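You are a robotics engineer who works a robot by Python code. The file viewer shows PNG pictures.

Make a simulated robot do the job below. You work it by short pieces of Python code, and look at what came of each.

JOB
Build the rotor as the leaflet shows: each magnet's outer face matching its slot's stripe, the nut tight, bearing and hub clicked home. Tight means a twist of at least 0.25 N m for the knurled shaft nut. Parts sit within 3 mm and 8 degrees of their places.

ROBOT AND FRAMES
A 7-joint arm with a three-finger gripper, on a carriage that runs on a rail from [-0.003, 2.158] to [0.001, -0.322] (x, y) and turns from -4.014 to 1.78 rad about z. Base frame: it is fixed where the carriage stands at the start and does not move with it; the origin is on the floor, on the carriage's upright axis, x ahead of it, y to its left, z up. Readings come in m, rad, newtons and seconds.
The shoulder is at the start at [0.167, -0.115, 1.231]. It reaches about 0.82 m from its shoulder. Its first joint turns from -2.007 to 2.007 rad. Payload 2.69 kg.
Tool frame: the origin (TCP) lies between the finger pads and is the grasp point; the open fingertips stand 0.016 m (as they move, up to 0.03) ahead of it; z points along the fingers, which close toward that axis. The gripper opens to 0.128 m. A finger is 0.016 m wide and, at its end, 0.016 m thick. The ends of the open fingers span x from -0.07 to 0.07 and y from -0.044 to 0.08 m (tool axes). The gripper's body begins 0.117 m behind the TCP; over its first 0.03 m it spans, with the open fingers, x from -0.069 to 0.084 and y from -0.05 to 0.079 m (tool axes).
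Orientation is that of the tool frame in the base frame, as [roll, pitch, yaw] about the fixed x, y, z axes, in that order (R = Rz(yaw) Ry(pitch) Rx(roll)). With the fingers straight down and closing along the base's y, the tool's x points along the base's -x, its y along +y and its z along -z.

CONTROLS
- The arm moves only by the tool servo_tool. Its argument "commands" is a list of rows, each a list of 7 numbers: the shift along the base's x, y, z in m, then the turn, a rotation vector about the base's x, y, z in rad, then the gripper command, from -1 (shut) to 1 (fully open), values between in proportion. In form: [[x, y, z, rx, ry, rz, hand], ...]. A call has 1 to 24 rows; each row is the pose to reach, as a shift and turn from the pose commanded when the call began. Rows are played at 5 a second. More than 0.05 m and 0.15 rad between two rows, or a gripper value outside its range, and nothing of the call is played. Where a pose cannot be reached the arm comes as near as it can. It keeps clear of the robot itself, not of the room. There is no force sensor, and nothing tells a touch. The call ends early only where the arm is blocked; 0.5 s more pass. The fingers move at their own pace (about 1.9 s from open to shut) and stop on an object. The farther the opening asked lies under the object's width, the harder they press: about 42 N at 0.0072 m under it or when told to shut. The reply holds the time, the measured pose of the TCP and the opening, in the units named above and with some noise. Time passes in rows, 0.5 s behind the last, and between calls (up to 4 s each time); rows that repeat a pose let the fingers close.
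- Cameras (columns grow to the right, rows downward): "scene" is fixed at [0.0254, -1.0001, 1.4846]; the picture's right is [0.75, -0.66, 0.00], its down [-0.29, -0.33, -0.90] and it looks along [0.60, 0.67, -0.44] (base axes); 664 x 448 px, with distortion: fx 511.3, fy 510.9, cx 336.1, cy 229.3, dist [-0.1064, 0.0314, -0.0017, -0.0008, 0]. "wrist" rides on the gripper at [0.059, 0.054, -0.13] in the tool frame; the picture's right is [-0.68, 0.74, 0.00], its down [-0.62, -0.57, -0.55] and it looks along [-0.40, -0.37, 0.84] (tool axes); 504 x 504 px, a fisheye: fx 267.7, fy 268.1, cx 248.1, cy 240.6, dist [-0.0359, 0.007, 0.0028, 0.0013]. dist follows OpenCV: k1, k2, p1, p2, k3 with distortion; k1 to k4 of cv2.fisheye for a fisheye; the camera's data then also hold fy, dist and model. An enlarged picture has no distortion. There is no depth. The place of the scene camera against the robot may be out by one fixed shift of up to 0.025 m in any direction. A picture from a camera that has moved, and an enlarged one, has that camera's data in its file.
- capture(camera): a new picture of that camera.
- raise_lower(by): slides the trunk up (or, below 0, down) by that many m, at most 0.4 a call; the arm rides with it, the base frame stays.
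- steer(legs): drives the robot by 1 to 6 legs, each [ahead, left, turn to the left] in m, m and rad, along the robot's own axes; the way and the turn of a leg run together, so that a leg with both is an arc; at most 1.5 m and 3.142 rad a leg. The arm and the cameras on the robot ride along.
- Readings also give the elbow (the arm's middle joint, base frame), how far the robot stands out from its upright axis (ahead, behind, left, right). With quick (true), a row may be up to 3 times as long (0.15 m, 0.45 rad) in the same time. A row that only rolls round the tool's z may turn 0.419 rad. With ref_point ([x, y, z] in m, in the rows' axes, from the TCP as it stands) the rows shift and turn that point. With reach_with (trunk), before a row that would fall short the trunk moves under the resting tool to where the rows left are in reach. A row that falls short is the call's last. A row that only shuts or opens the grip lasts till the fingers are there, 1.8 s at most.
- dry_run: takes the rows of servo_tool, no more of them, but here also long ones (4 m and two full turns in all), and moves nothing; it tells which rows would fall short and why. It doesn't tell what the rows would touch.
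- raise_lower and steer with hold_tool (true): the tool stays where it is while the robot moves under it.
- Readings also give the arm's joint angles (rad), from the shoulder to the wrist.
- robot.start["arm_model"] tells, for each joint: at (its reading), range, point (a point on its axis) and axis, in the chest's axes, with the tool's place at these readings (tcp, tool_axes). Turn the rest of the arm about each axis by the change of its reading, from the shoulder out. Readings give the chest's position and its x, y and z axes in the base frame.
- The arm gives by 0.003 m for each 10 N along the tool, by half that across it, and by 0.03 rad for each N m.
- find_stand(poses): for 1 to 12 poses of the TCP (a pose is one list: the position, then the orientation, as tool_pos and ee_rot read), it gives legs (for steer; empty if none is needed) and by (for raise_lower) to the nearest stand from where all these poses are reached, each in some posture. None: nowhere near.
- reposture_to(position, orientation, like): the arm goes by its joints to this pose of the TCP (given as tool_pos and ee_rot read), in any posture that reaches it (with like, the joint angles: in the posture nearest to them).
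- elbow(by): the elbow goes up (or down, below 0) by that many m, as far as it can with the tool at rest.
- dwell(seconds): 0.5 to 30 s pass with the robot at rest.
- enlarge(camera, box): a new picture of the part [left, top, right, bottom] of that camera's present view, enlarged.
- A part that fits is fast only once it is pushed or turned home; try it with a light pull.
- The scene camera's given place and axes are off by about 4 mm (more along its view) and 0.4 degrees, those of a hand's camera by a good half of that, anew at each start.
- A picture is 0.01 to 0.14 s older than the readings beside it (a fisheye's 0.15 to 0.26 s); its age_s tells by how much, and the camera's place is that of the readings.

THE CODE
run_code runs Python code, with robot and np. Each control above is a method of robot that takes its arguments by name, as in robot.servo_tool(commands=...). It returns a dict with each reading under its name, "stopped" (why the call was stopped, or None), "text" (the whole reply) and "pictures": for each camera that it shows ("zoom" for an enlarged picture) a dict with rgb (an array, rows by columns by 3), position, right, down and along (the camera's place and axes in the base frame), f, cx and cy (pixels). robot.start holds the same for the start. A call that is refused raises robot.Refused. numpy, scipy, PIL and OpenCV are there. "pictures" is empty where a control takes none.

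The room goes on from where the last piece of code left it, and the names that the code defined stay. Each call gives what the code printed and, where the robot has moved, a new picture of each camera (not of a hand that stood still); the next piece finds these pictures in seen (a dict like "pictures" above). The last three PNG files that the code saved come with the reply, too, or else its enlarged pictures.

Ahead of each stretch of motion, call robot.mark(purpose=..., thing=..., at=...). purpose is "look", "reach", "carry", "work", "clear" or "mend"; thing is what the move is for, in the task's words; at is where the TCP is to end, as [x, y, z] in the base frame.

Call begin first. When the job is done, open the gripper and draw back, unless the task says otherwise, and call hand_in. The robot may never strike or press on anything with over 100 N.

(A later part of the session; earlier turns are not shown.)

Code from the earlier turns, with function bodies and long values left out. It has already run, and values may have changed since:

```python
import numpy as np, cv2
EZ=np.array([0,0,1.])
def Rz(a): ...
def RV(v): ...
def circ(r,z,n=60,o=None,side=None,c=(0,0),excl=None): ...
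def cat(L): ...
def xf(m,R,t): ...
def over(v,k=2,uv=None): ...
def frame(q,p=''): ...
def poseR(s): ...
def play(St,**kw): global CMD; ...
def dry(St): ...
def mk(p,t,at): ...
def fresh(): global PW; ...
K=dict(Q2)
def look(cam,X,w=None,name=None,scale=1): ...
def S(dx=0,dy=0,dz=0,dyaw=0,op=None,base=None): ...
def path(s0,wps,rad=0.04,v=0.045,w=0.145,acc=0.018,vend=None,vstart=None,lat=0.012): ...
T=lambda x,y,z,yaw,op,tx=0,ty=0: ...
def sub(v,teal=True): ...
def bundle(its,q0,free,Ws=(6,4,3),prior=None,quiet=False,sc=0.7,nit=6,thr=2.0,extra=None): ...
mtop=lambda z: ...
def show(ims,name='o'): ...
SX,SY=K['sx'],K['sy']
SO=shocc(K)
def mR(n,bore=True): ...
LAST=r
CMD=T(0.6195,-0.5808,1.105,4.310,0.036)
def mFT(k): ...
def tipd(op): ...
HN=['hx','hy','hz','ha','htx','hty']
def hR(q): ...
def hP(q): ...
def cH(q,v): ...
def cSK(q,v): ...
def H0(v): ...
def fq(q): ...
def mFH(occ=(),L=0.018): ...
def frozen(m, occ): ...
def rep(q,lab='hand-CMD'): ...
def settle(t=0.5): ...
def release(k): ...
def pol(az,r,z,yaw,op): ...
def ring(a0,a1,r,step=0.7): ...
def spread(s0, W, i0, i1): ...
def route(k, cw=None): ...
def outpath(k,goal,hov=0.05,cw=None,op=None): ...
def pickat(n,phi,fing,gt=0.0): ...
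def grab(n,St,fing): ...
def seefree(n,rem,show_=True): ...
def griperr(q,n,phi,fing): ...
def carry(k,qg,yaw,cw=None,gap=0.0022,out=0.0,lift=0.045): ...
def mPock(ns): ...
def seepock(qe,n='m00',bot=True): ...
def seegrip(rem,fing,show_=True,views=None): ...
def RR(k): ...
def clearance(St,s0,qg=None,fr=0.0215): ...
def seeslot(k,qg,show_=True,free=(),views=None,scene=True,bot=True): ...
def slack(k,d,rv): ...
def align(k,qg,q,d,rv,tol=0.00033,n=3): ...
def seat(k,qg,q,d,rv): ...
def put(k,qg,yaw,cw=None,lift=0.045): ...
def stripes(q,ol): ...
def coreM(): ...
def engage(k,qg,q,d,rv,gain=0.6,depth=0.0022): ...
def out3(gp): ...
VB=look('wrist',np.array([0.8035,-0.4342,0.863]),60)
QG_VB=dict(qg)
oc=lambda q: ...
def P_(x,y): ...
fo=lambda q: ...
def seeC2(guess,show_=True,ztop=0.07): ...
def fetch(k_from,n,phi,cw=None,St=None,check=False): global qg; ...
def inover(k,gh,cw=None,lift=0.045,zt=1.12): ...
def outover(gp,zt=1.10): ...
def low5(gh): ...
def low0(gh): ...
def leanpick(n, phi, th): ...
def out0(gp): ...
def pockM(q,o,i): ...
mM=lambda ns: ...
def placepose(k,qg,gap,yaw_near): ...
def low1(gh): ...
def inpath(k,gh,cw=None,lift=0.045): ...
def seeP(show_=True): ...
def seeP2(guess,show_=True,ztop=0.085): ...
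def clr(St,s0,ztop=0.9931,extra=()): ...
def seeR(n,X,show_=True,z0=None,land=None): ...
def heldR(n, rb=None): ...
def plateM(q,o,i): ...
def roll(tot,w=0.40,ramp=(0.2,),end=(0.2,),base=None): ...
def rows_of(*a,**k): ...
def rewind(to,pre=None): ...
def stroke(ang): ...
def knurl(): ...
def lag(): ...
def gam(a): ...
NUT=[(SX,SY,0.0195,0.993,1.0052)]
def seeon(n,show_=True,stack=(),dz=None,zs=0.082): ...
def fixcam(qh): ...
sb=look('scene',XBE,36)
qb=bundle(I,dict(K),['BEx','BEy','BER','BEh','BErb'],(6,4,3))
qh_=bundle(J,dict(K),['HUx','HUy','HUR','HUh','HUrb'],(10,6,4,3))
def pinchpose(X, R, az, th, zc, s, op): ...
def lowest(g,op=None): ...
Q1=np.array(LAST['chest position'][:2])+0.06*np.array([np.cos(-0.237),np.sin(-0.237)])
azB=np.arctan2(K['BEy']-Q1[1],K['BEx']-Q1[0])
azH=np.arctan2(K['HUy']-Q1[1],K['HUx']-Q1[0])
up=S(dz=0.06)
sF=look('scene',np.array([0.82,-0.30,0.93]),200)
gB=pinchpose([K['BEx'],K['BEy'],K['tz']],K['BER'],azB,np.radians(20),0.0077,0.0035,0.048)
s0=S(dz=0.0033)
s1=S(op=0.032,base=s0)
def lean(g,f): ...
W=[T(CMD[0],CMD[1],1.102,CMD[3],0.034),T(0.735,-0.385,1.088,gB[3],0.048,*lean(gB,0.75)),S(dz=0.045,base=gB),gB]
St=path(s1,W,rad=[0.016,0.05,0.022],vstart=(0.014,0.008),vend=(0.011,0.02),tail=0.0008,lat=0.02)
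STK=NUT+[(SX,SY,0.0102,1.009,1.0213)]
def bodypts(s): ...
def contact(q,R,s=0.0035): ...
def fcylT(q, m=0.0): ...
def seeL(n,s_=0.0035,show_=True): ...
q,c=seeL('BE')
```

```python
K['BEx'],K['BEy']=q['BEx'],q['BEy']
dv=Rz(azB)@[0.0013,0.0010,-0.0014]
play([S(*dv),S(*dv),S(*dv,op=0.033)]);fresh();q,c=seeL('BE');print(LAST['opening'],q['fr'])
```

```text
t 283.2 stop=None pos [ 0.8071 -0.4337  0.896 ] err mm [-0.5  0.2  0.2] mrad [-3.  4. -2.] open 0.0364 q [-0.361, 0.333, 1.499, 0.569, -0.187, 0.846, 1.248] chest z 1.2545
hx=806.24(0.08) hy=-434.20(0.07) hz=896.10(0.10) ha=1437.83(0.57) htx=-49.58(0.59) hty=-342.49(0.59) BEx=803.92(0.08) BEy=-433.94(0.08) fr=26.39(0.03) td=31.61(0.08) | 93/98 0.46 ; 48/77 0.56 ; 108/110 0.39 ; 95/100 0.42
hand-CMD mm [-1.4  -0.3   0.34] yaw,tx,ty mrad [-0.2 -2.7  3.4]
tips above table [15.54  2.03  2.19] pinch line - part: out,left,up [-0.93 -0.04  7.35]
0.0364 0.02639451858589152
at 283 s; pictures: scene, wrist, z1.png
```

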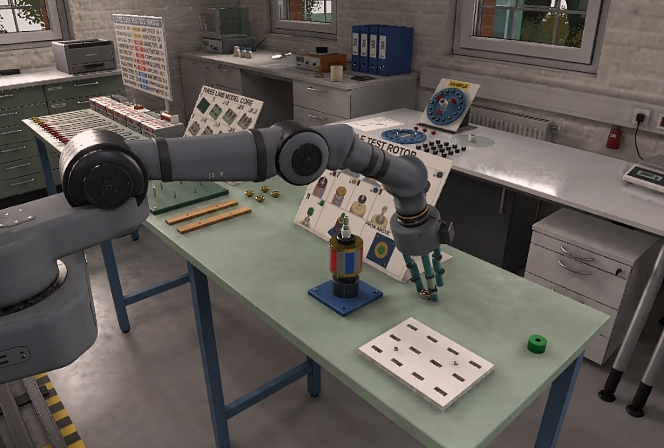

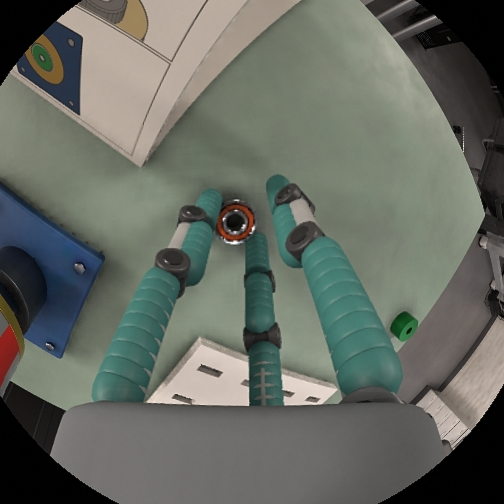

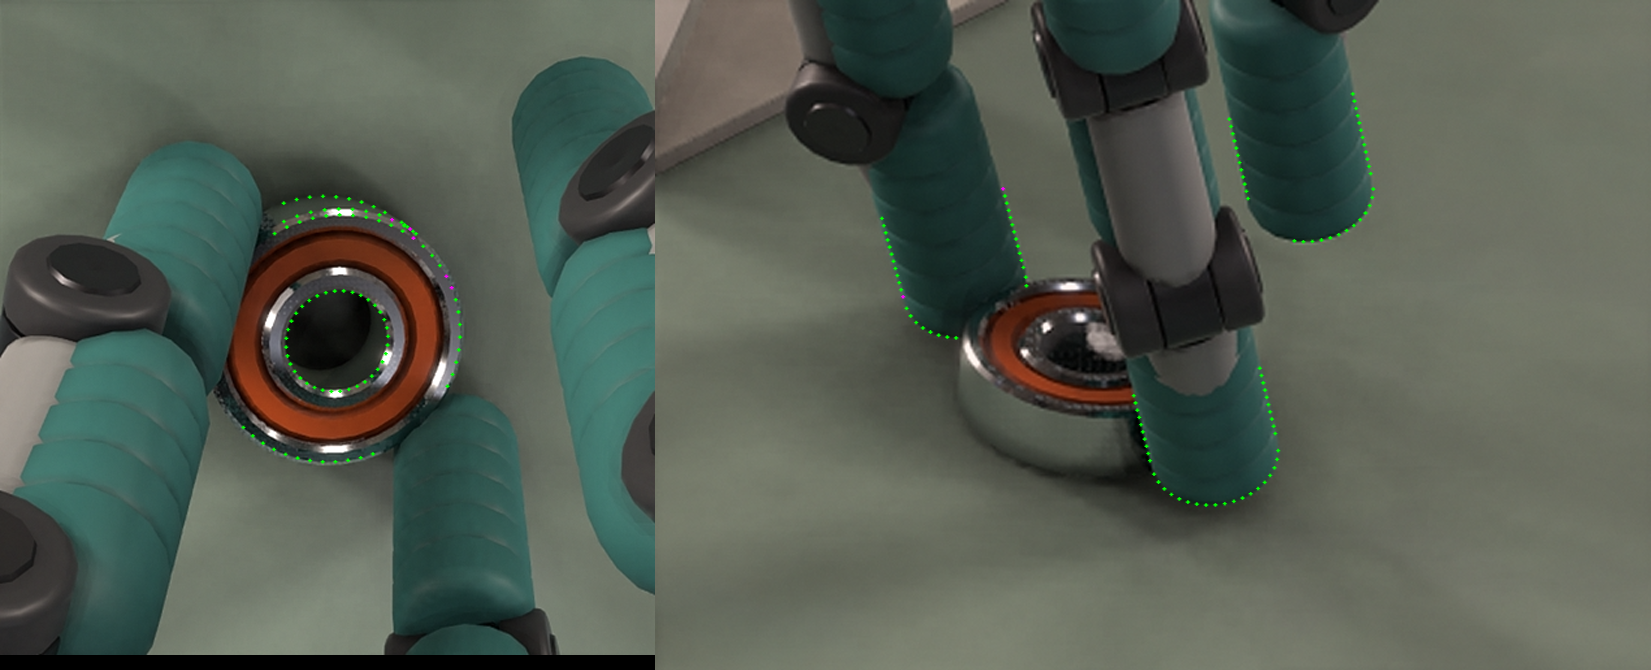

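```python
def inhand(q,X):  # part pose -> hand frame
    return hR(q).T@(X-hP(q))
relp=inhand(q,np.array([q['BEx'],q['BEy'],K['tz']+K['BEh']]));relz=hR(q).T@EZ;print(relp*1e3,relz)
def seeheld(n,land=False,stack=(),show_=True,zs=0.082,ws=56):
    w0=look('wrist',CMD[:3],300);q,pr_=H0(w0);X=hP(q)+hR(q)@relp;u=hR(q)@relz
    w=look('wrist',X,100);s=look('scene',X-[0,0,0.008],ws);m=n+'2'
    q.update({m+'x':X[0],m+'y':X[1],m+'z':X[2],m+'a':0,m+'tx':-u[1],m+'ty':u[0]})
    c2=lambda q:[(q[m+'x'],q[m+'y'],K[n+'R']-0.0003,q[m+'z']-K[n+'h'],q[m+'z']-0.0005)]+list(stack)
    fo=lambda q:fcylT(q,-0.0016)+c2(q)+SO
    I=[(sub(w),frozen(heldR(n),lambda q:fcylT(q,0.0003)+SO),cH),(sub(s),frozen(heldR(n),lambda q:fcylT(q,0.0003)+SO),cSK),(sub(s,False),frozen(mFH(),fo),cSK),(sub(w,False),frozen(mFH(),fo),cH)]
    if land:
        w2=look('wrist',[SX,SY,K['P2z']],200)
        I+=[(sub(w2),frozen(plateM,lambda q:fcylT(q,0.0005)+SO+c2(q)),cH),(sub(w),frozen(mtop(zs),lambda q:fcylT(q,0)+c2(q)),cH),(sub(s),frozen(mtop(zs),lambda q:fcylT(q,0)+c2(q)),cSK)]
    C=[m+a for a in('x','y','z','tx','ty')];pf={**pr_,m+'tx':(q[m+'tx'],0.1),m+'ty':(q[m+'ty'],0.1),'fr':(q['fr'],0.0004),'td':(q['td'],0.0003)}
    q=bundle(I,q,HN+C+['fr','td'],(12,8,5,3,3),prior=pf);rep(q)
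    R,t=frame(q,m);b=t-R[:,2]*K[n+'h']
    print('moved in hand mm',((inhand(q,t)-relp)*1e3).round(2),'tilt mrad',round(q[m+'tx']*1e3,1),round(q[m+'ty']*1e3,1),'bottom xy-shaft',((b[:2]-[SX,SY])*1e3).round(2),'bottom z',round(b[2],5))
    if show_: show([over(I[0][0],1.3),over(I[1][0],1.2)]+([over(I[4][0],1.0)] if land else []),'z1')
    q['_v']=(w,s);return q,b
mk('carry','bearing',T(SX,SY,1.07,0,0))
play([S(dz=z) for z in(0.004,0.013,0.024,0.030)]);settle();q,b=seeheld('BE')
```

```text
[  0.055  -11.8577  26.0218] [-0.0037  0.3392 -0.9407]
t 284.4 stop=None pos [ 0.8079 -0.4322  0.9255] err mm [ 0.3  1.7 -0.3] mrad [-3.  4. -2.] open 0.0364 q [-0.393, 0.37, 1.417, 0.628, -0.192, 0.874, 1.234] chest z 1.2544
t 284.9 stop=None pos [ 0.808  -0.4321  0.9254] err mm [ 0.4  1.8 -0.4] mrad [-3.  4. -2.] open 0.0364 q [-0.393, 0.368, 1.417, 0.628, -0.192, 0.874, 1.234] chest z 1.2545
hx=807.75(0.27) hy=-432.41(0.20) hz=924.49(0.22) ha=1438.71(0.57) htx=-48.76(0.59) hty=-343.01(0.59) BE2x=805.45(0.28) BE2y=-432.22(0.21) BE2z=895.62(0.23) BE2tx=-48.33(8.10) BE2ty=53.22(9.44) fr=26.41(0.03) td=31.62(0.09) | 65/94 0.61 ; 59/75 0.59 ; 102/108 0.40 ; 92/96 0.63
hand-CMD mm [ 0.1   1.49 -1.27] yaw,tx,ty mrad [ 0.7 -1.9  2.9]
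moved in hand mm [-0.08 -0.11  0.35] tilt mrad -48.3 53.2 bottom xy-shaft [ 134.61 -121.57] bottom z 0.88565
at 285 s; pictures: scene, wrist, z1.png
```

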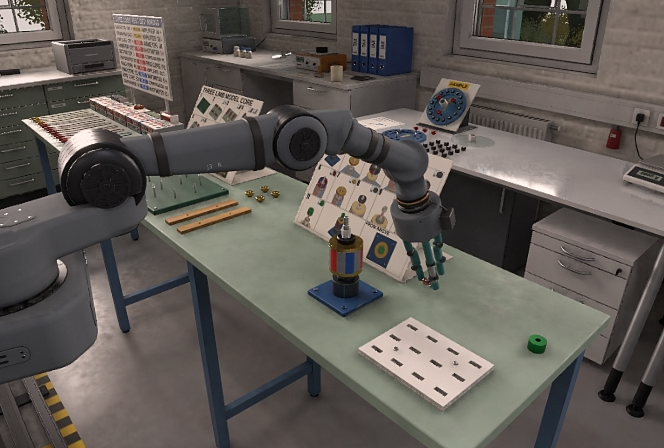

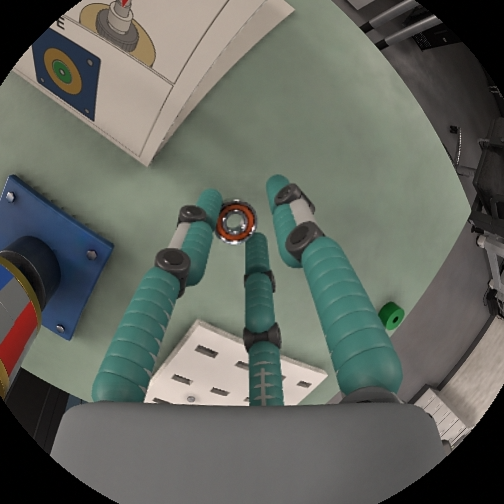

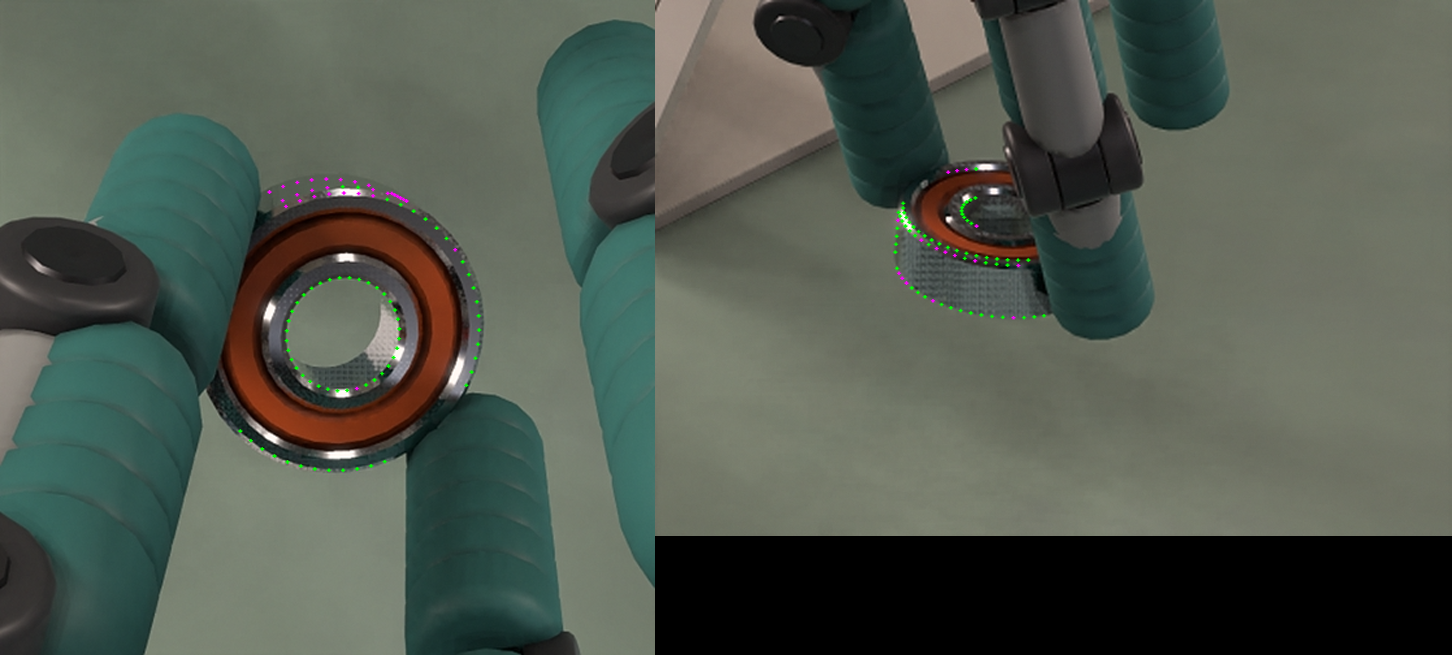

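```python
def orange(v):
    u=sub(v);x=v.g;o=np.clip((x[...,0]-x[...,2]-6)/(x.sum(2)+25),0,0.22)*500;u._g=np.stack([o,o*0,o*0],-1);return u
def sealM(onT):
    def f(q,o,i):
        R,t=frame(dict(q,BEz=q['tz']+q['BEh']),'BE') if onT else frame(q,'BE2')
        return xf(cat([circ(q['so'],q['sd'],72),circ(q['si'],q['sd'],54)]),R,t)
    return f
K.update(so=0.0131,si=0.0086,sd=-0.0002)
I=[(orange(VB),sealM(True),fixcam(QG_VB)),(orange(sb),sealM(True),cSK)]
qq=bundle(I,dict(K,BEx=0.8035,BEy=-0.4344),['BEx','BEy','so','si','sd'],(8,5,3,3));show([over(I[0][0],1.3),over(I[1][0],1.3)],'z2')
K.update({k:qq[k] for k in('so','si','sd')})
w,s=q['_v'];oc=lambda q:fcylT(q,0.0002)
I=[(orange(w),frozen(sealM(False),oc),cH),(orange(s),frozen(sealM(False),oc),cSK)]
q2=bundle(I,dict(q,so=K['so'],si=K['si'],sd=K['sd'],BE2tx=0,BE2ty=0),['BE2'+a for a in('x','y','z','tx','ty')],(8,5,3,3));show([over(I[0][0],1.3),over(I[1][0],1.3)],'z1')
print((inhand(q2,frame(q2,'BE2')[1])-relp)*1e3)
```

```text
BEx=803.05(0.04) BEy=-434.48(0.03) so=13.33(0.03) si=8.86(0.03) sd=-0.31(0.06) | 78/126 1.04 ; 74/126 0.94
BE2x=805.51(0.04) BE2y=-431.96(0.05) BE2z=895.67(0.09) BE2tx=-22.07(8.89) BE2ty=-9.72(11.14) | 87/110 0.79 ; 54/60 0.63
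[ 0.1811 -0.0663  0.3097]
at 285 s; pictures: z2.png, z1.png
```

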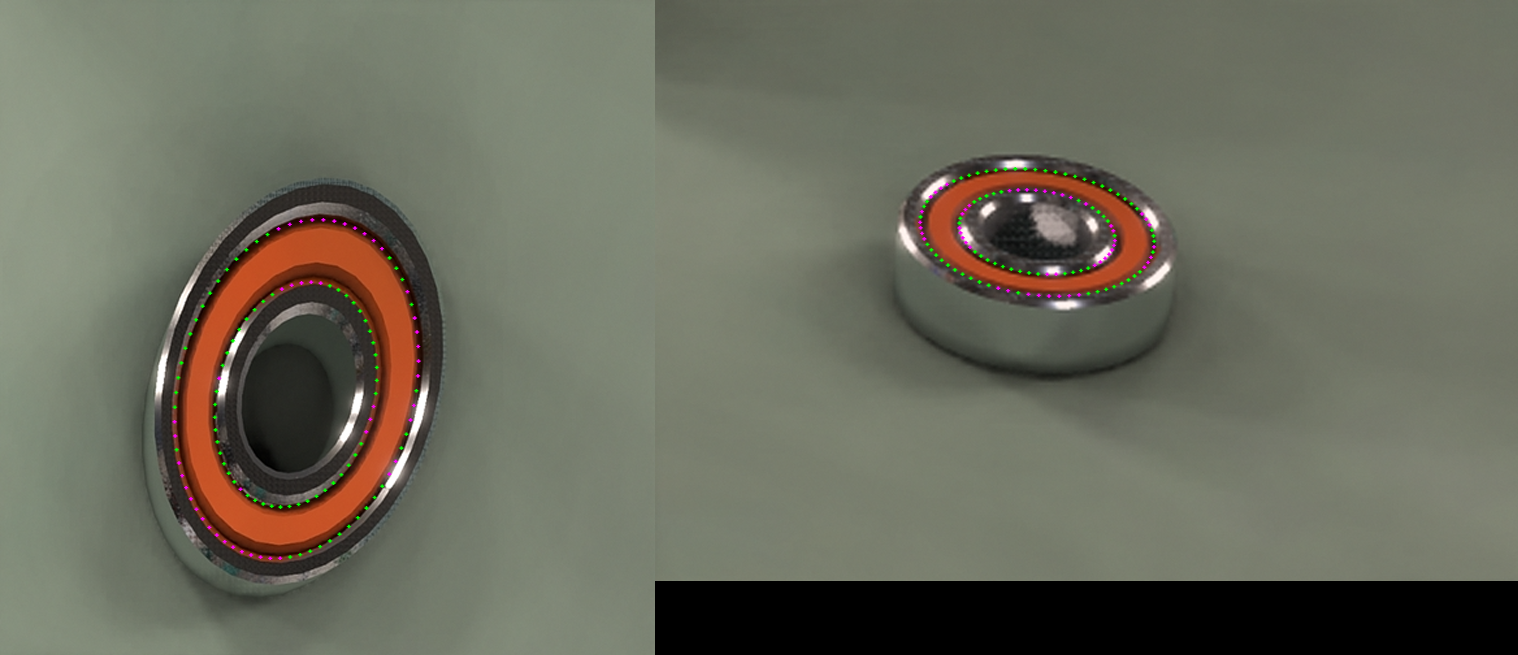

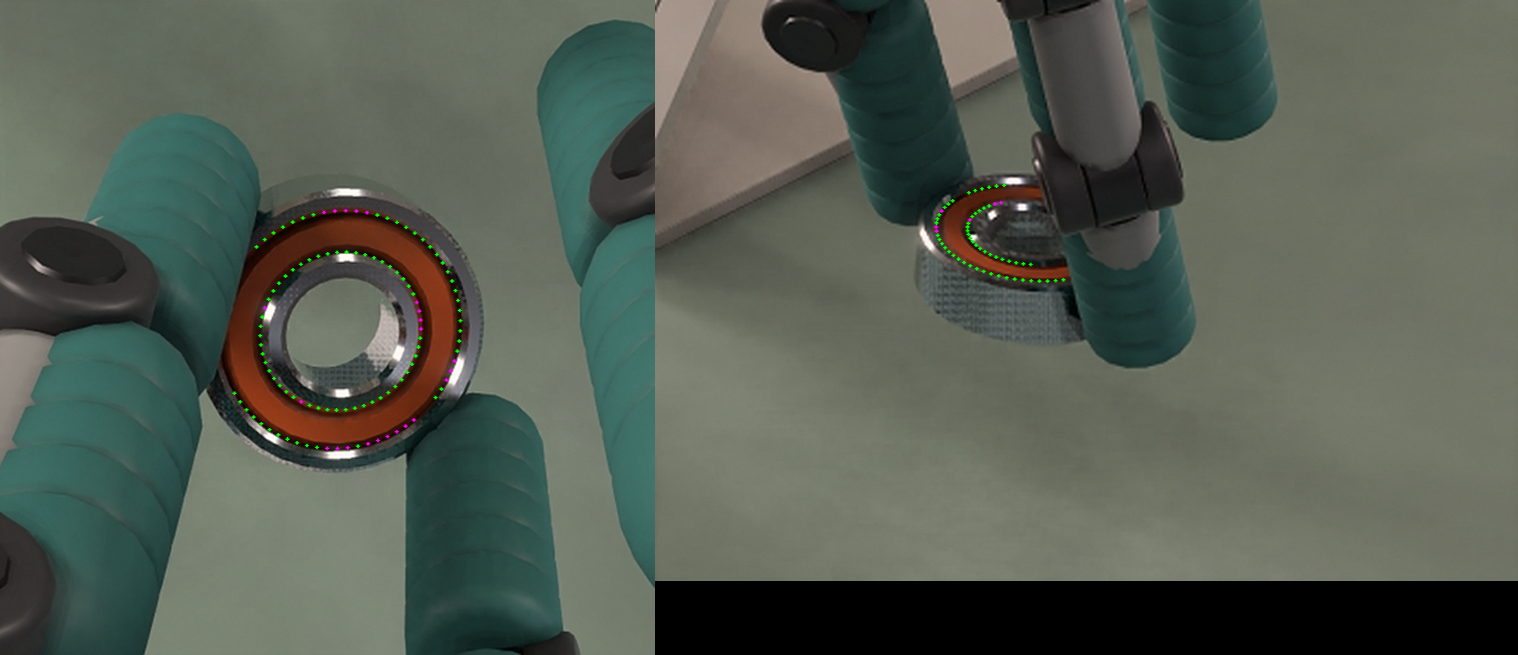

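```python
def target(n,zb,bias,base=None):
    g=(CMD if base is None else base).copy();g[:3]=np.array([SX,SY,zb+K[n+'h']])-poseR(g)@relp-bias;return g
gS=target('BE',1.054,np.array([0.0003,-0.0003,-0.0002]))
p1=S(-0.035,0.02,0,base=CMD);p1[2]=1.07
p2=S(0.035,-0.035,0.026,base=gS)
W=[p1,p2,S(dz=0.024,base=gS),gS]
St=path(CMD,W,rad=[0.05,0.03,0.016],vstart=(0.014,0.008),vend=(0.011,0.012),tail=0.0008,lat=0.016,acc=0.012);print(len(St),dry(St),clr(St,CMD,extra=STK))
for x in St:
    c=x[:3]+poseR(x)@relp;print(round(np.hypot(c[0]-SX,c[1]-SY)*1e3,1),round((c[2]-0.01-1.0498)*1e3,1),end=' | ')
```

```text
14 every row is in reach (9.1, 58.0)
180.4 -155.5 | 175.5 -137.4 | 167.5 -108.1 | 156.7 -68.2 | 139.5 -30.0 | 113.0 -3.9 | 88.2 10.2 | 57.2 24.5 | 31.1 29.4 | 12.1 28.7 | 0.8 20.1 | 0.4 9.9 | 0.4 5.8 | 0.4 4.4 |
at 285 s; pictures: scene, wrist
```

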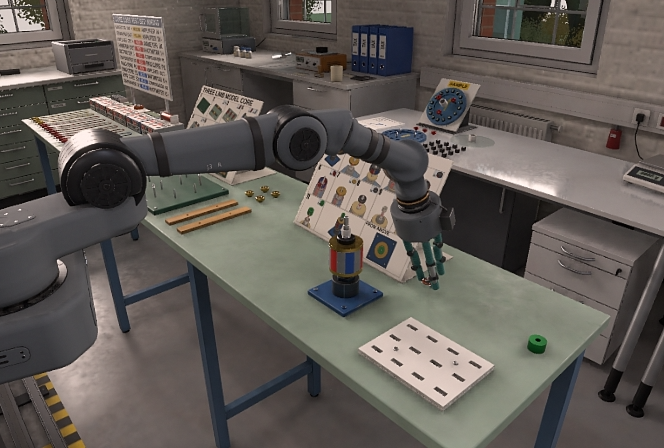

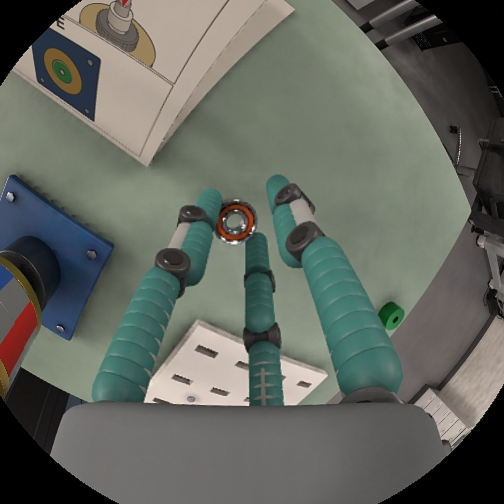

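```python
mk('carry','bearing',S(dz=-0.03,base=gS));play(St);settle()
def seeheld(n,land=True,stack=(),show_=True,zs=0.095,ws=56):
    w0=look('wrist',[SX,SY,K['P2z']],200);q,pr_=H0(w0);X=hP(q)+hR(q)@relp;u=hR(q)@relz
    w=look('wrist',X,100);s=look('scene',X-[0,0,0.008],ws);m=n+'2'
    q.update({m+'x':X[0],m+'y':X[1],m+'z':X[2],m+'a':0,m+'tx':-u[1],m+'ty':u[0]})
    c2=lambda q:[(q[m+'x'],q[m+'y'],K[n+'R']-0.0003,q[m+'z']-K[n+'h'],q[m+'z']-0.0005)]+list(stack)
    fo=lambda q:fcylT(q,-0.0016)+c2(q)+SO;oc=lambda q:fcylT(q,0.0003)+SO
    if n=='BE': I=[(orange(w),frozen(sealM(False),oc),cH),(orange(s),frozen(sealM(False),oc),cSK)]
    else: I=[(sub(w),frozen(heldR(n),oc),cH),(sub(s),frozen(heldR(n),oc),cSK)]
    I+=[(sub(s,False),frozen(mFH(),fo),cSK),(sub(w,False),frozen(mFH(),fo),cH)]
    if land:
        I+=[(sub(w0),frozen(plateM,lambda q:fcylT(q,0.0005)+SO+c2(q)),cH),(sub(w),frozen(mtop(zs),lambda q:fcylT(q,0)+c2(q)),cH),(sub(s),frozen(mtop(zs),lambda q:fcylT(q,0)+c2(q)),cSK)]
    C=[m+a for a in('x','y','z','tx','ty')];pf={**pr_,m+'tx':(q[m+'tx'],0.1),m+'ty':(q[m+'ty'],0.1),'fr':(q['fr'],0.0004),'td':(q['td'],0.0003)}
    q=bundle(I,q,HN+C+['fr','td'],(12,8,5,3,3),prior=pf);rep(q)
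    R,t=frame(q,m);b=t-R[:,2]*K[n+'h']
    print('moved in hand mm',((inhand(q,t)-relp)*1e3).round(2),'tilt mrad',round(q[m+'tx']*1e3,1),round(q[m+'ty']*1e3,1),'bottom xy-shaft',((b[:2]-[SX,SY])*1e3).round(2),'top xy-shaft',((t[:2]-[SX,SY])*1e3).round(2),'bottom z',round(b[2],5))
    if show_: show([over(I[0][0],1.3),over(I[1][0],1.2)]+([over(I[4][0],1.0)] if land else []),'z1')
    q['_v']=(w,s);return q,b
q,b=seeheld('BE',stack=STK)
```

```text
t 287.9 stop=None pos [ 0.6725 -0.3134  1.0923] err mm [ 0.3 -2.2 -0.4] mrad [-3.  4. -2.] open 0.0364 q [-1.031, 0.977, 0.663, 1.504, -0.162, 0.73, 1.311] chest z 1.2541
t 288.4 stop=None pos [ 0.6726 -0.3133  1.0924] err mm [ 0.4 -2.1 -0.3] mrad [-3.  4. -2.] open 0.0364 q [-1.031, 0.977, 0.663, 1.504, -0.162, 0.73, 1.309] chest z 1.2541
hx=671.81(0.10) hy=-312.18(0.11) hz=1092.90(0.11) ha=1437.62(0.56) htx=-48.89(0.57) hty=-342.03(0.55) BE2x=669.54(0.10) BE2y=-311.73(0.11) BE2z=1063.88(0.15) BE2tx=-23.08(8.56) BE2ty=30.10(13.76) fr=26.40(0.03) td=31.58(0.09) | 93/108 0.79 ; 42/47 0.45 ; 99/105 0.44 ; 89/96 0.45 ; 72/78 0.40 ; 0/0 -1.00 ; 55/60 0.29
hand-CMD mm [-0.41 -1.02  0.19] yaw,tx,ty mrad [-0.4 -2.   3.9]
moved in hand mm [ 0.18 -0.14  0.5 ] tilt mrad -23.1 30.1 bottom xy-shaft [-1.07 -0.83] top xy-shaft [-0.76 -0.6 ] bottom z 1.05389
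at 288 s; pictures: scene, wrist, z1.png
```

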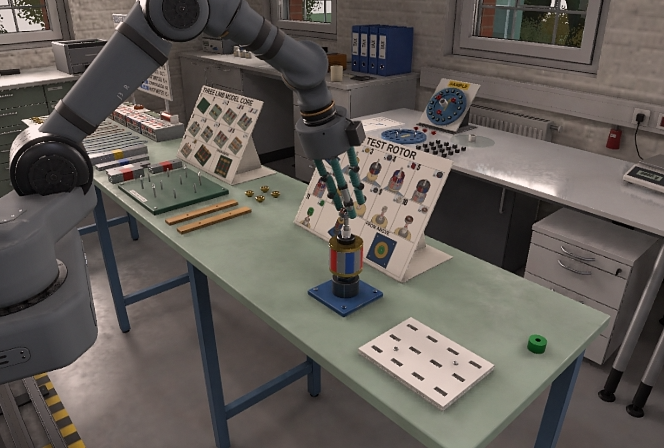

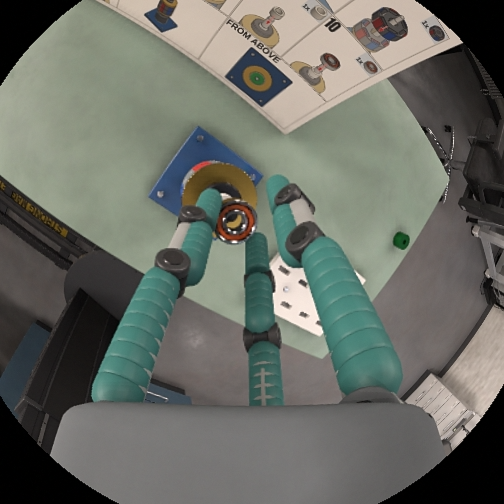

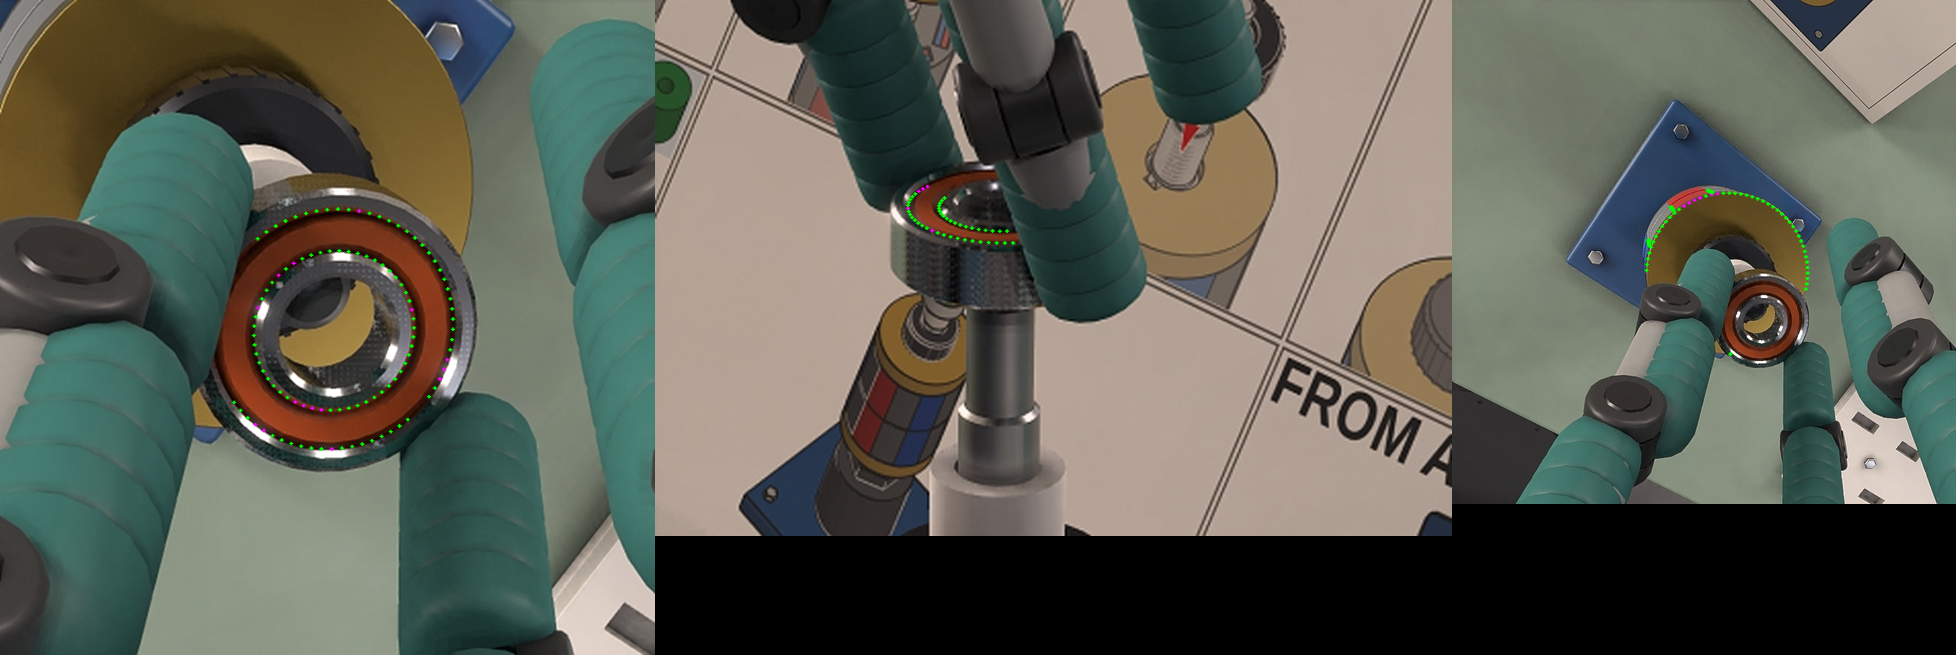

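```python
D=b[2]-1.027
play([S(0.0007,0.0006,-D*f) for f in(0.06,0.2,0.42,0.62,0.76,0.88,0.96,1,1)]);fresh();q,b=seeheld('BE',stack=STK)
```

```text
t 290.2 stop=None pos [ 0.6756 -0.3095  1.0706] err mm [2.7 1.1 4.8] mrad [-5. -2. -1.] open 0.0364 q [-1.045, 0.99, 0.716, 1.515, -0.143, 0.651, 1.333] chest z 1.2546
hx=673.56(0.04) hy=-310.40(0.05) hz=1070.17(0.08) ha=1439.43(0.56) htx=-51.16(0.57) hty=-347.99(0.55) BE2x=671.67(0.05) BE2y=-309.37(0.08) BE2z=1043.13(0.19) BE2tx=13.66(9.93) BE2ty=3.00(15.66) fr=26.39(0.03) td=31.70(0.09) | 91/99 0.53 ; 15/37 1.03 ; 103/106 0.49 ; 90/97 0.62 ; 80/88 0.35 ; 49/55 0.32 ; 5/8 0.90
hand-CMD mm [0.64 0.16 4.35] yaw,tx,ty mrad [ 1.4 -4.3 -2.1]
moved in hand mm [ 0.86  0.66 -1.34] tilt mrad 13.7 3.0 bottom xy-shaft [1.34 1.9 ] top xy-shaft [1.37 1.76] bottom z 1.03313
at 290 s; pictures: scene, wrist, z1.png
```

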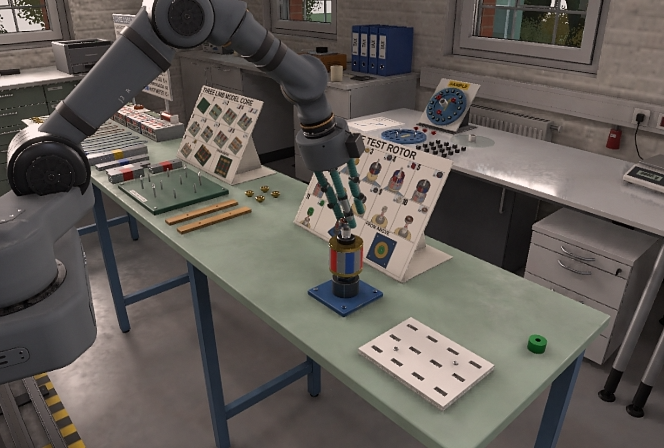

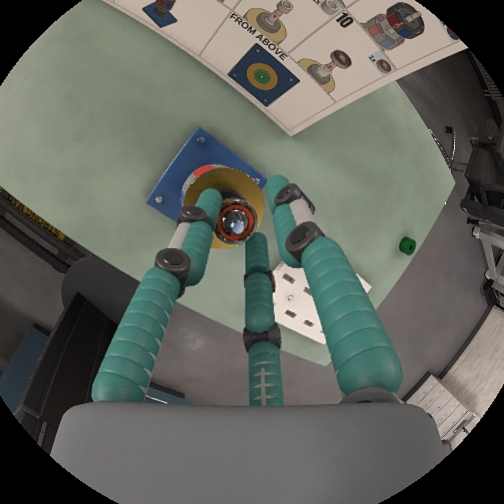

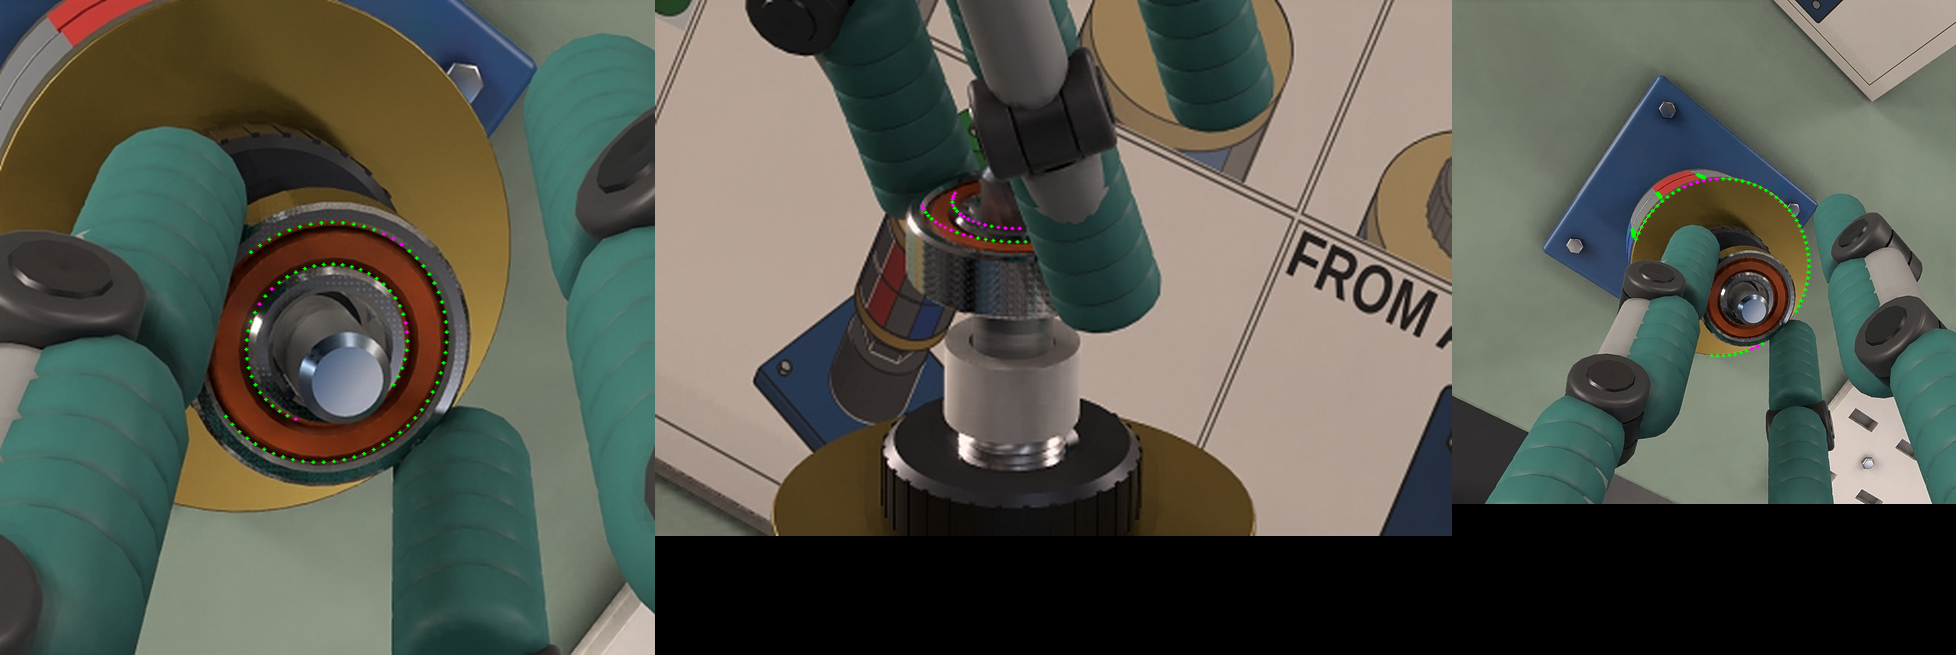

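```python
s=look('scene',np.array([SX,SY,1.034]),36);w=look('wrist',np.array([SX,SY,1.042]),50)
oc=lambda q:fcylT(q,0.0003)+SO
X=hP(q)+hR(q)@(relp+[0.0002,-0.0001,0.0004]);print(X,X[:2]-[SX,SY])
I=[(orange(w),frozen(sealM(False),oc),cH),(orange(s),frozen(sealM(False),oc),cSK)]
for tx,ty in((0,0),(0.04,-0.04),(-0.04,0.04)):
    q2=bundle(I,dict(q,BE2x=X[0],BE2y=X[1],BE2z=X[2],BE2tx=tx,BE2ty=ty),['BE2'+a for a in('x','y','z','tx','ty')],(8,5,3,3))
show([over(I[0][0],1.4),over(I[1][0],1.5)],'z1')
```

```text
[ 0.6715 -0.31    1.0412] [0.0012 0.0011]
BE2x=671.52(0.03) BE2y=-309.94(0.05) BE2z=1041.19(0.11) BE2tx=-18.15(6.15) BE2ty=12.75(10.73) | 73/94 0.64 ; 36/46 0.81
BE2x=671.52(0.03) BE2y=-309.94(0.05) BE2z=1041.19(0.11) BE2tx=-18.14(6.15) BE2ty=12.75(10.72) | 73/94 0.64 ; 36/46 0.81
BE2x=671.52(0.03) BE2y=-309.94(0.05) BE2z=1041.19(0.11) BE2tx=-18.15(6.15) BE2ty=12.75(10.73) | 73/94 0.64 ; 36/46 0.81
at 290 s; pictures: z1.png
```

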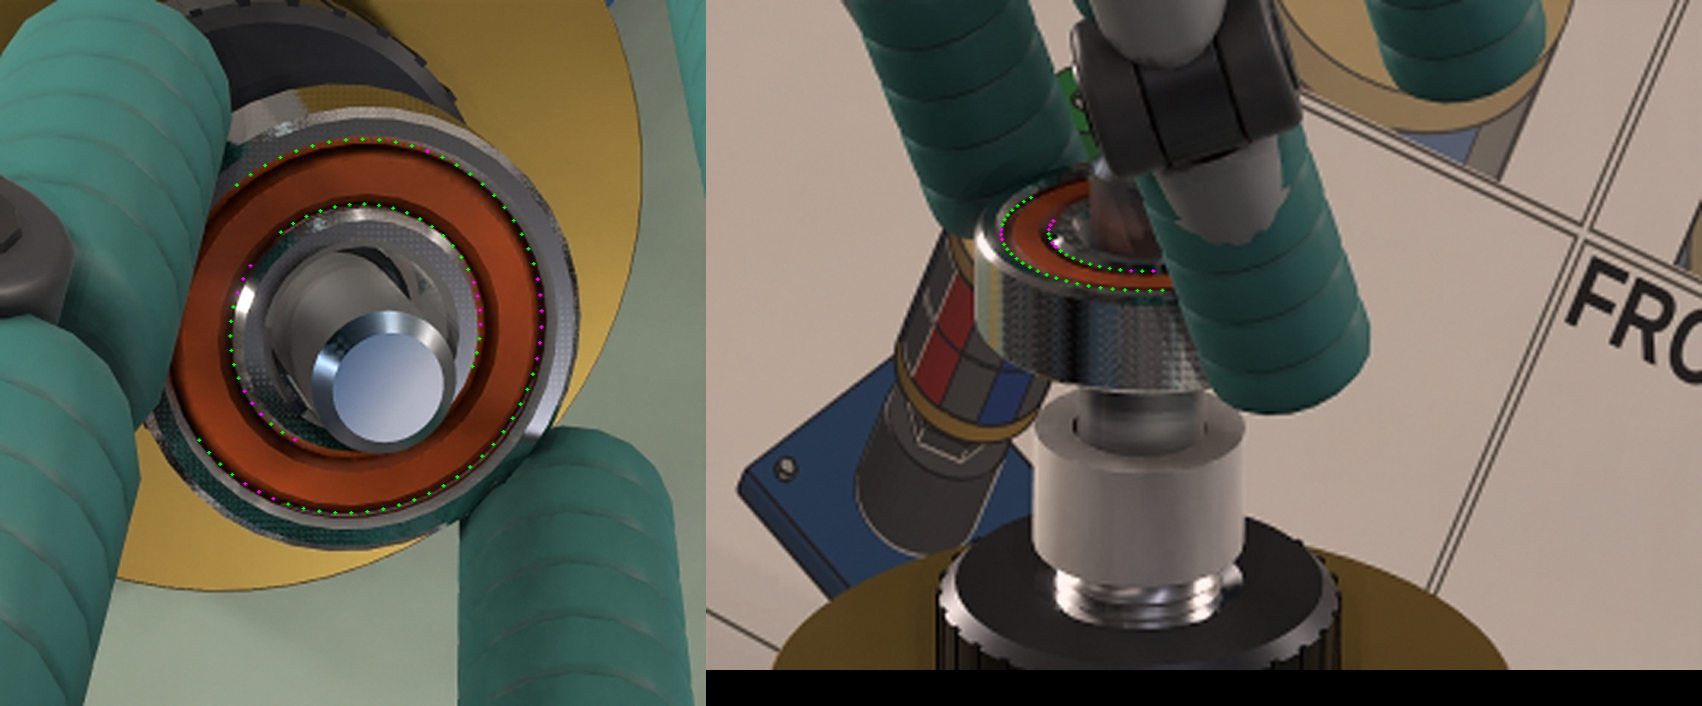

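```python
play([S(-0.0003,-0.0004,0.0027),S(-0.0008,-0.0009,0.0027),S(-0.0012,-0.0014,0.0025),S(-0.0012,-0.0014,0.001),S(-0.0012,-0.0013,-0.0005),S(-0.0012,-0.0013,-0.0005)]);fresh()
relp=relp+np.array([0.0002,-0.0001,0.0004])
def seeB(stack=STK):
    w0=look('wrist',[SX,SY,K['P2z']],200);q,pr_=H0(w0);X=hP(q)+hR(q)@relp
    w=look('wrist',X,80);s=look('scene',X-[0,0,0.006],40)
    c2=lambda q:[(X[0],X[1],0.0157,X[2]-0.010,X[2]-0.0005)]+list(stack);fo=lambda q:fcylT(q,-0.0016)+c2(q)+SO;oc=lambda q:fcylT(q,0.0003)+SO
    H=[(sub(s,False),frozen(mFH(),fo),cSK),(sub(w,False),frozen(mFH(),fo),cH),(sub(w0),frozen(plateM,lambda q:fcylT(q,0.0005)+SO+c2(q)),cH),(sub(w),frozen(mtop(X[2]-K['sz']+0.001),lambda q:fcylT(q,0)+c2(q)),cH)]
    q=bundle(H,q,HN+['fr','td'],(12,8,5,3,3),prior={**pr_,'fr':(q['fr'],0.0004),'td':(q['td'],0.0003)});rep(q);X=hP(q)+hR(q)@relp
    I=[(orange(w),frozen(sealM(False),oc),cH),(orange(s),frozen(sealM(False),oc),cSK)]
    q=bundle(I,dict(q,BE2x=X[0],BE2y=X[1],BE2z=X[2],BE2a=0,BE2tx=0,BE2ty=0),['BE2'+a for a in('x','y','z','tx','ty')],(8,5,3,3));t=frame(q,'BE2')[1]
    print('moved in hand',((inhand(q,t)-relp)*1e3).round(2),'top xy-shaft',((t[:2]-[SX,SY])*1e3).round(2),'bottom z',round(t[2]-0.01,5))
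    show([over(I[0][0],1.4),over(I[1][0],1.5)],'z1');return q,t-[0,0,0.01]
q,b=seeB()
```

```text
t 291.5 stop=None pos [ 0.6736 -0.3111  1.0655] err mm [1.9 0.8 0.2] mrad [-0. -0.  1.] open 0.0364 q [-1.047, 1.0, 0.719, 1.531, -0.126, 0.632, 1.323] chest z 1.2552
hx=672.28(0.03) hy=-311.99(0.04) hz=1064.96(0.07) ha=1439.47(0.55) htx=-46.79(0.57) hty=-345.38(0.55) fr=26.39(0.03) td=31.65(0.08) | 93/95 0.44 ; 78/86 0.62 ; 80/88 0.55 ; 66/67 0.14
hand-CMD mm [ 0.56 -0.13 -0.36] yaw,tx,ty mrad [1.4 0.1 0.5]
BE2x=670.15(0.03) BE2y=-311.34(0.05) BE2z=1036.13(0.11) BE2tx=-14.80(6.45) BE2ty=7.01(11.38) | 78/95 0.53 ; 33/45 0.49
moved in hand [ 0.15  0.05 -0.07] top xy-shaft [-0.15 -0.2 ] bottom z 1.02613
at 292 s; pictures: scene, wrist, z1.png
```

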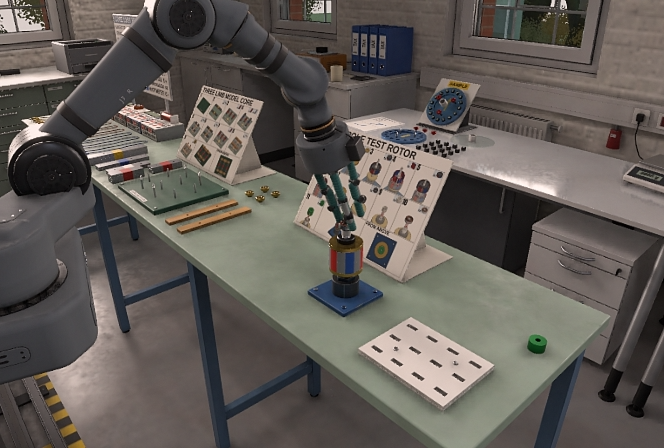

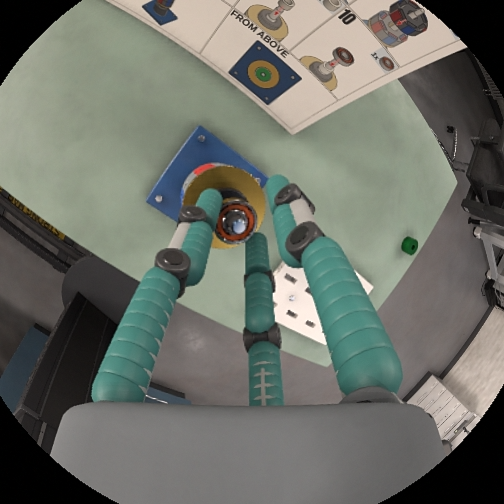

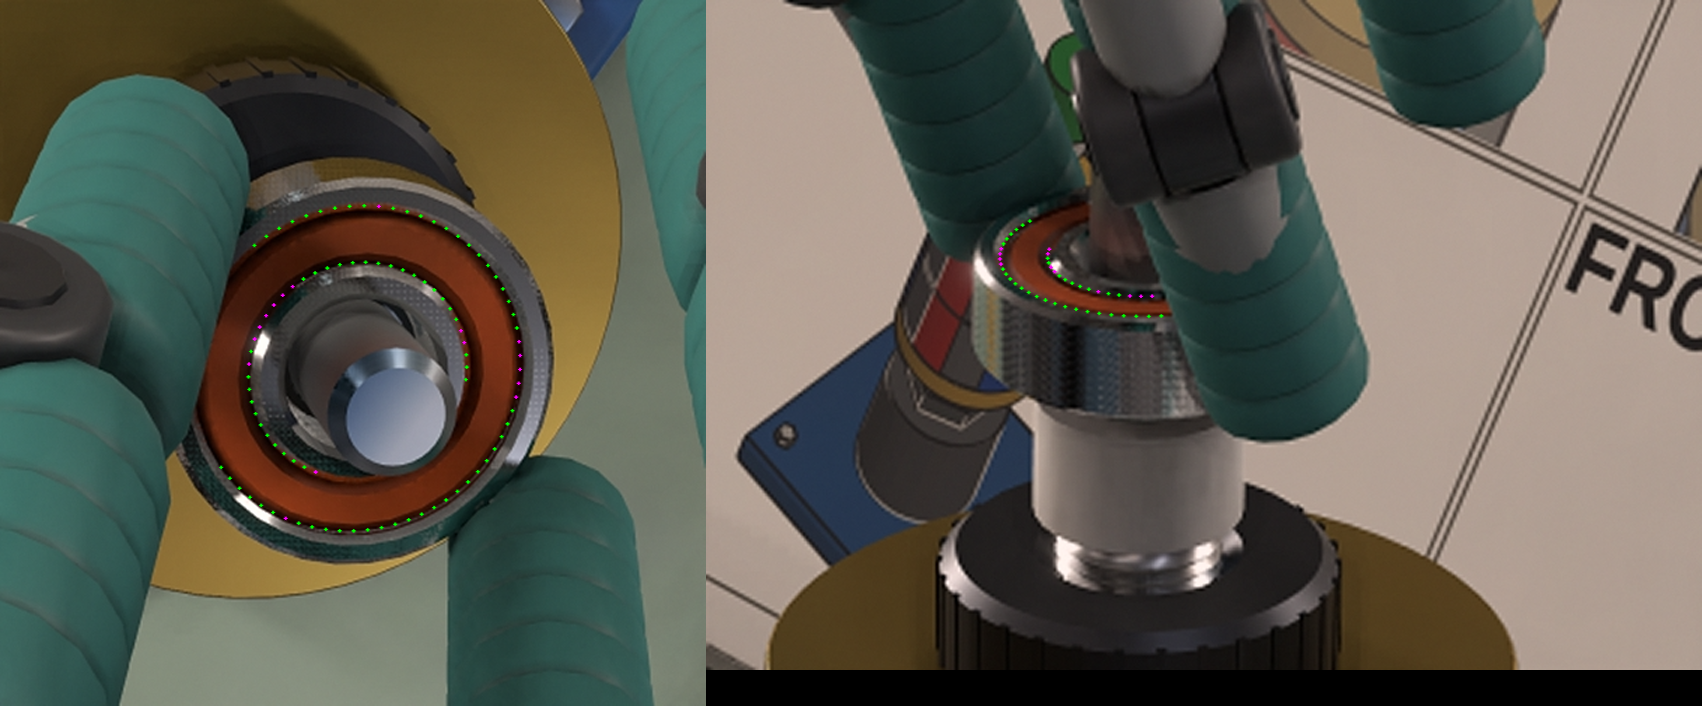

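```python
Z0B=CMD.copy();u=np.array([np.cos(azB),np.sin(azB)])
mk('work','bearing',S(dz=-0.005))
play([S(*(u*0.17*max(d-0.004,0)),-d) for d in(0.002,0.0045,0.007,0.0095,0.012,0.012)]);fresh();q,b=seeB()
```

```text
t 292.8 stop=None pos [ 0.6748 -0.3108  1.0615] err mm [1.7 1.2 8.2] mrad [-2. -2. -1.] open 0.0364 q [-1.047, 0.997, 0.737, 1.525, -0.124, 0.616, 1.33] chest z 1.2542
hx=672.53(0.03) hy=-311.35(0.04) hz=1059.93(0.07) ha=1438.74(0.55) htx=-49.27(0.57) hty=-347.47(0.55) fr=26.41(0.03) td=31.72(0.08) | 93/95 0.53 ; 79/87 0.68 ; 76/82 0.41 ; 62/66 0.29
hand-CMD mm [-0.54  0.69  6.61] yaw,tx,ty mrad [ 0.7 -2.4 -1.6]
BE2x=670.48(0.03) BE2y=-310.80(0.05) BE2z=1030.97(0.12) BE2tx=-21.04(7.15) BE2ty=9.19(11.96) | 70/87 0.80 ; 39/45 0.81
moved in hand [0.11 0.03 0.04] top xy-shaft [0.18 0.33] bottom z 1.02097
at 293 s; pictures: scene, wrist, z1.png
```

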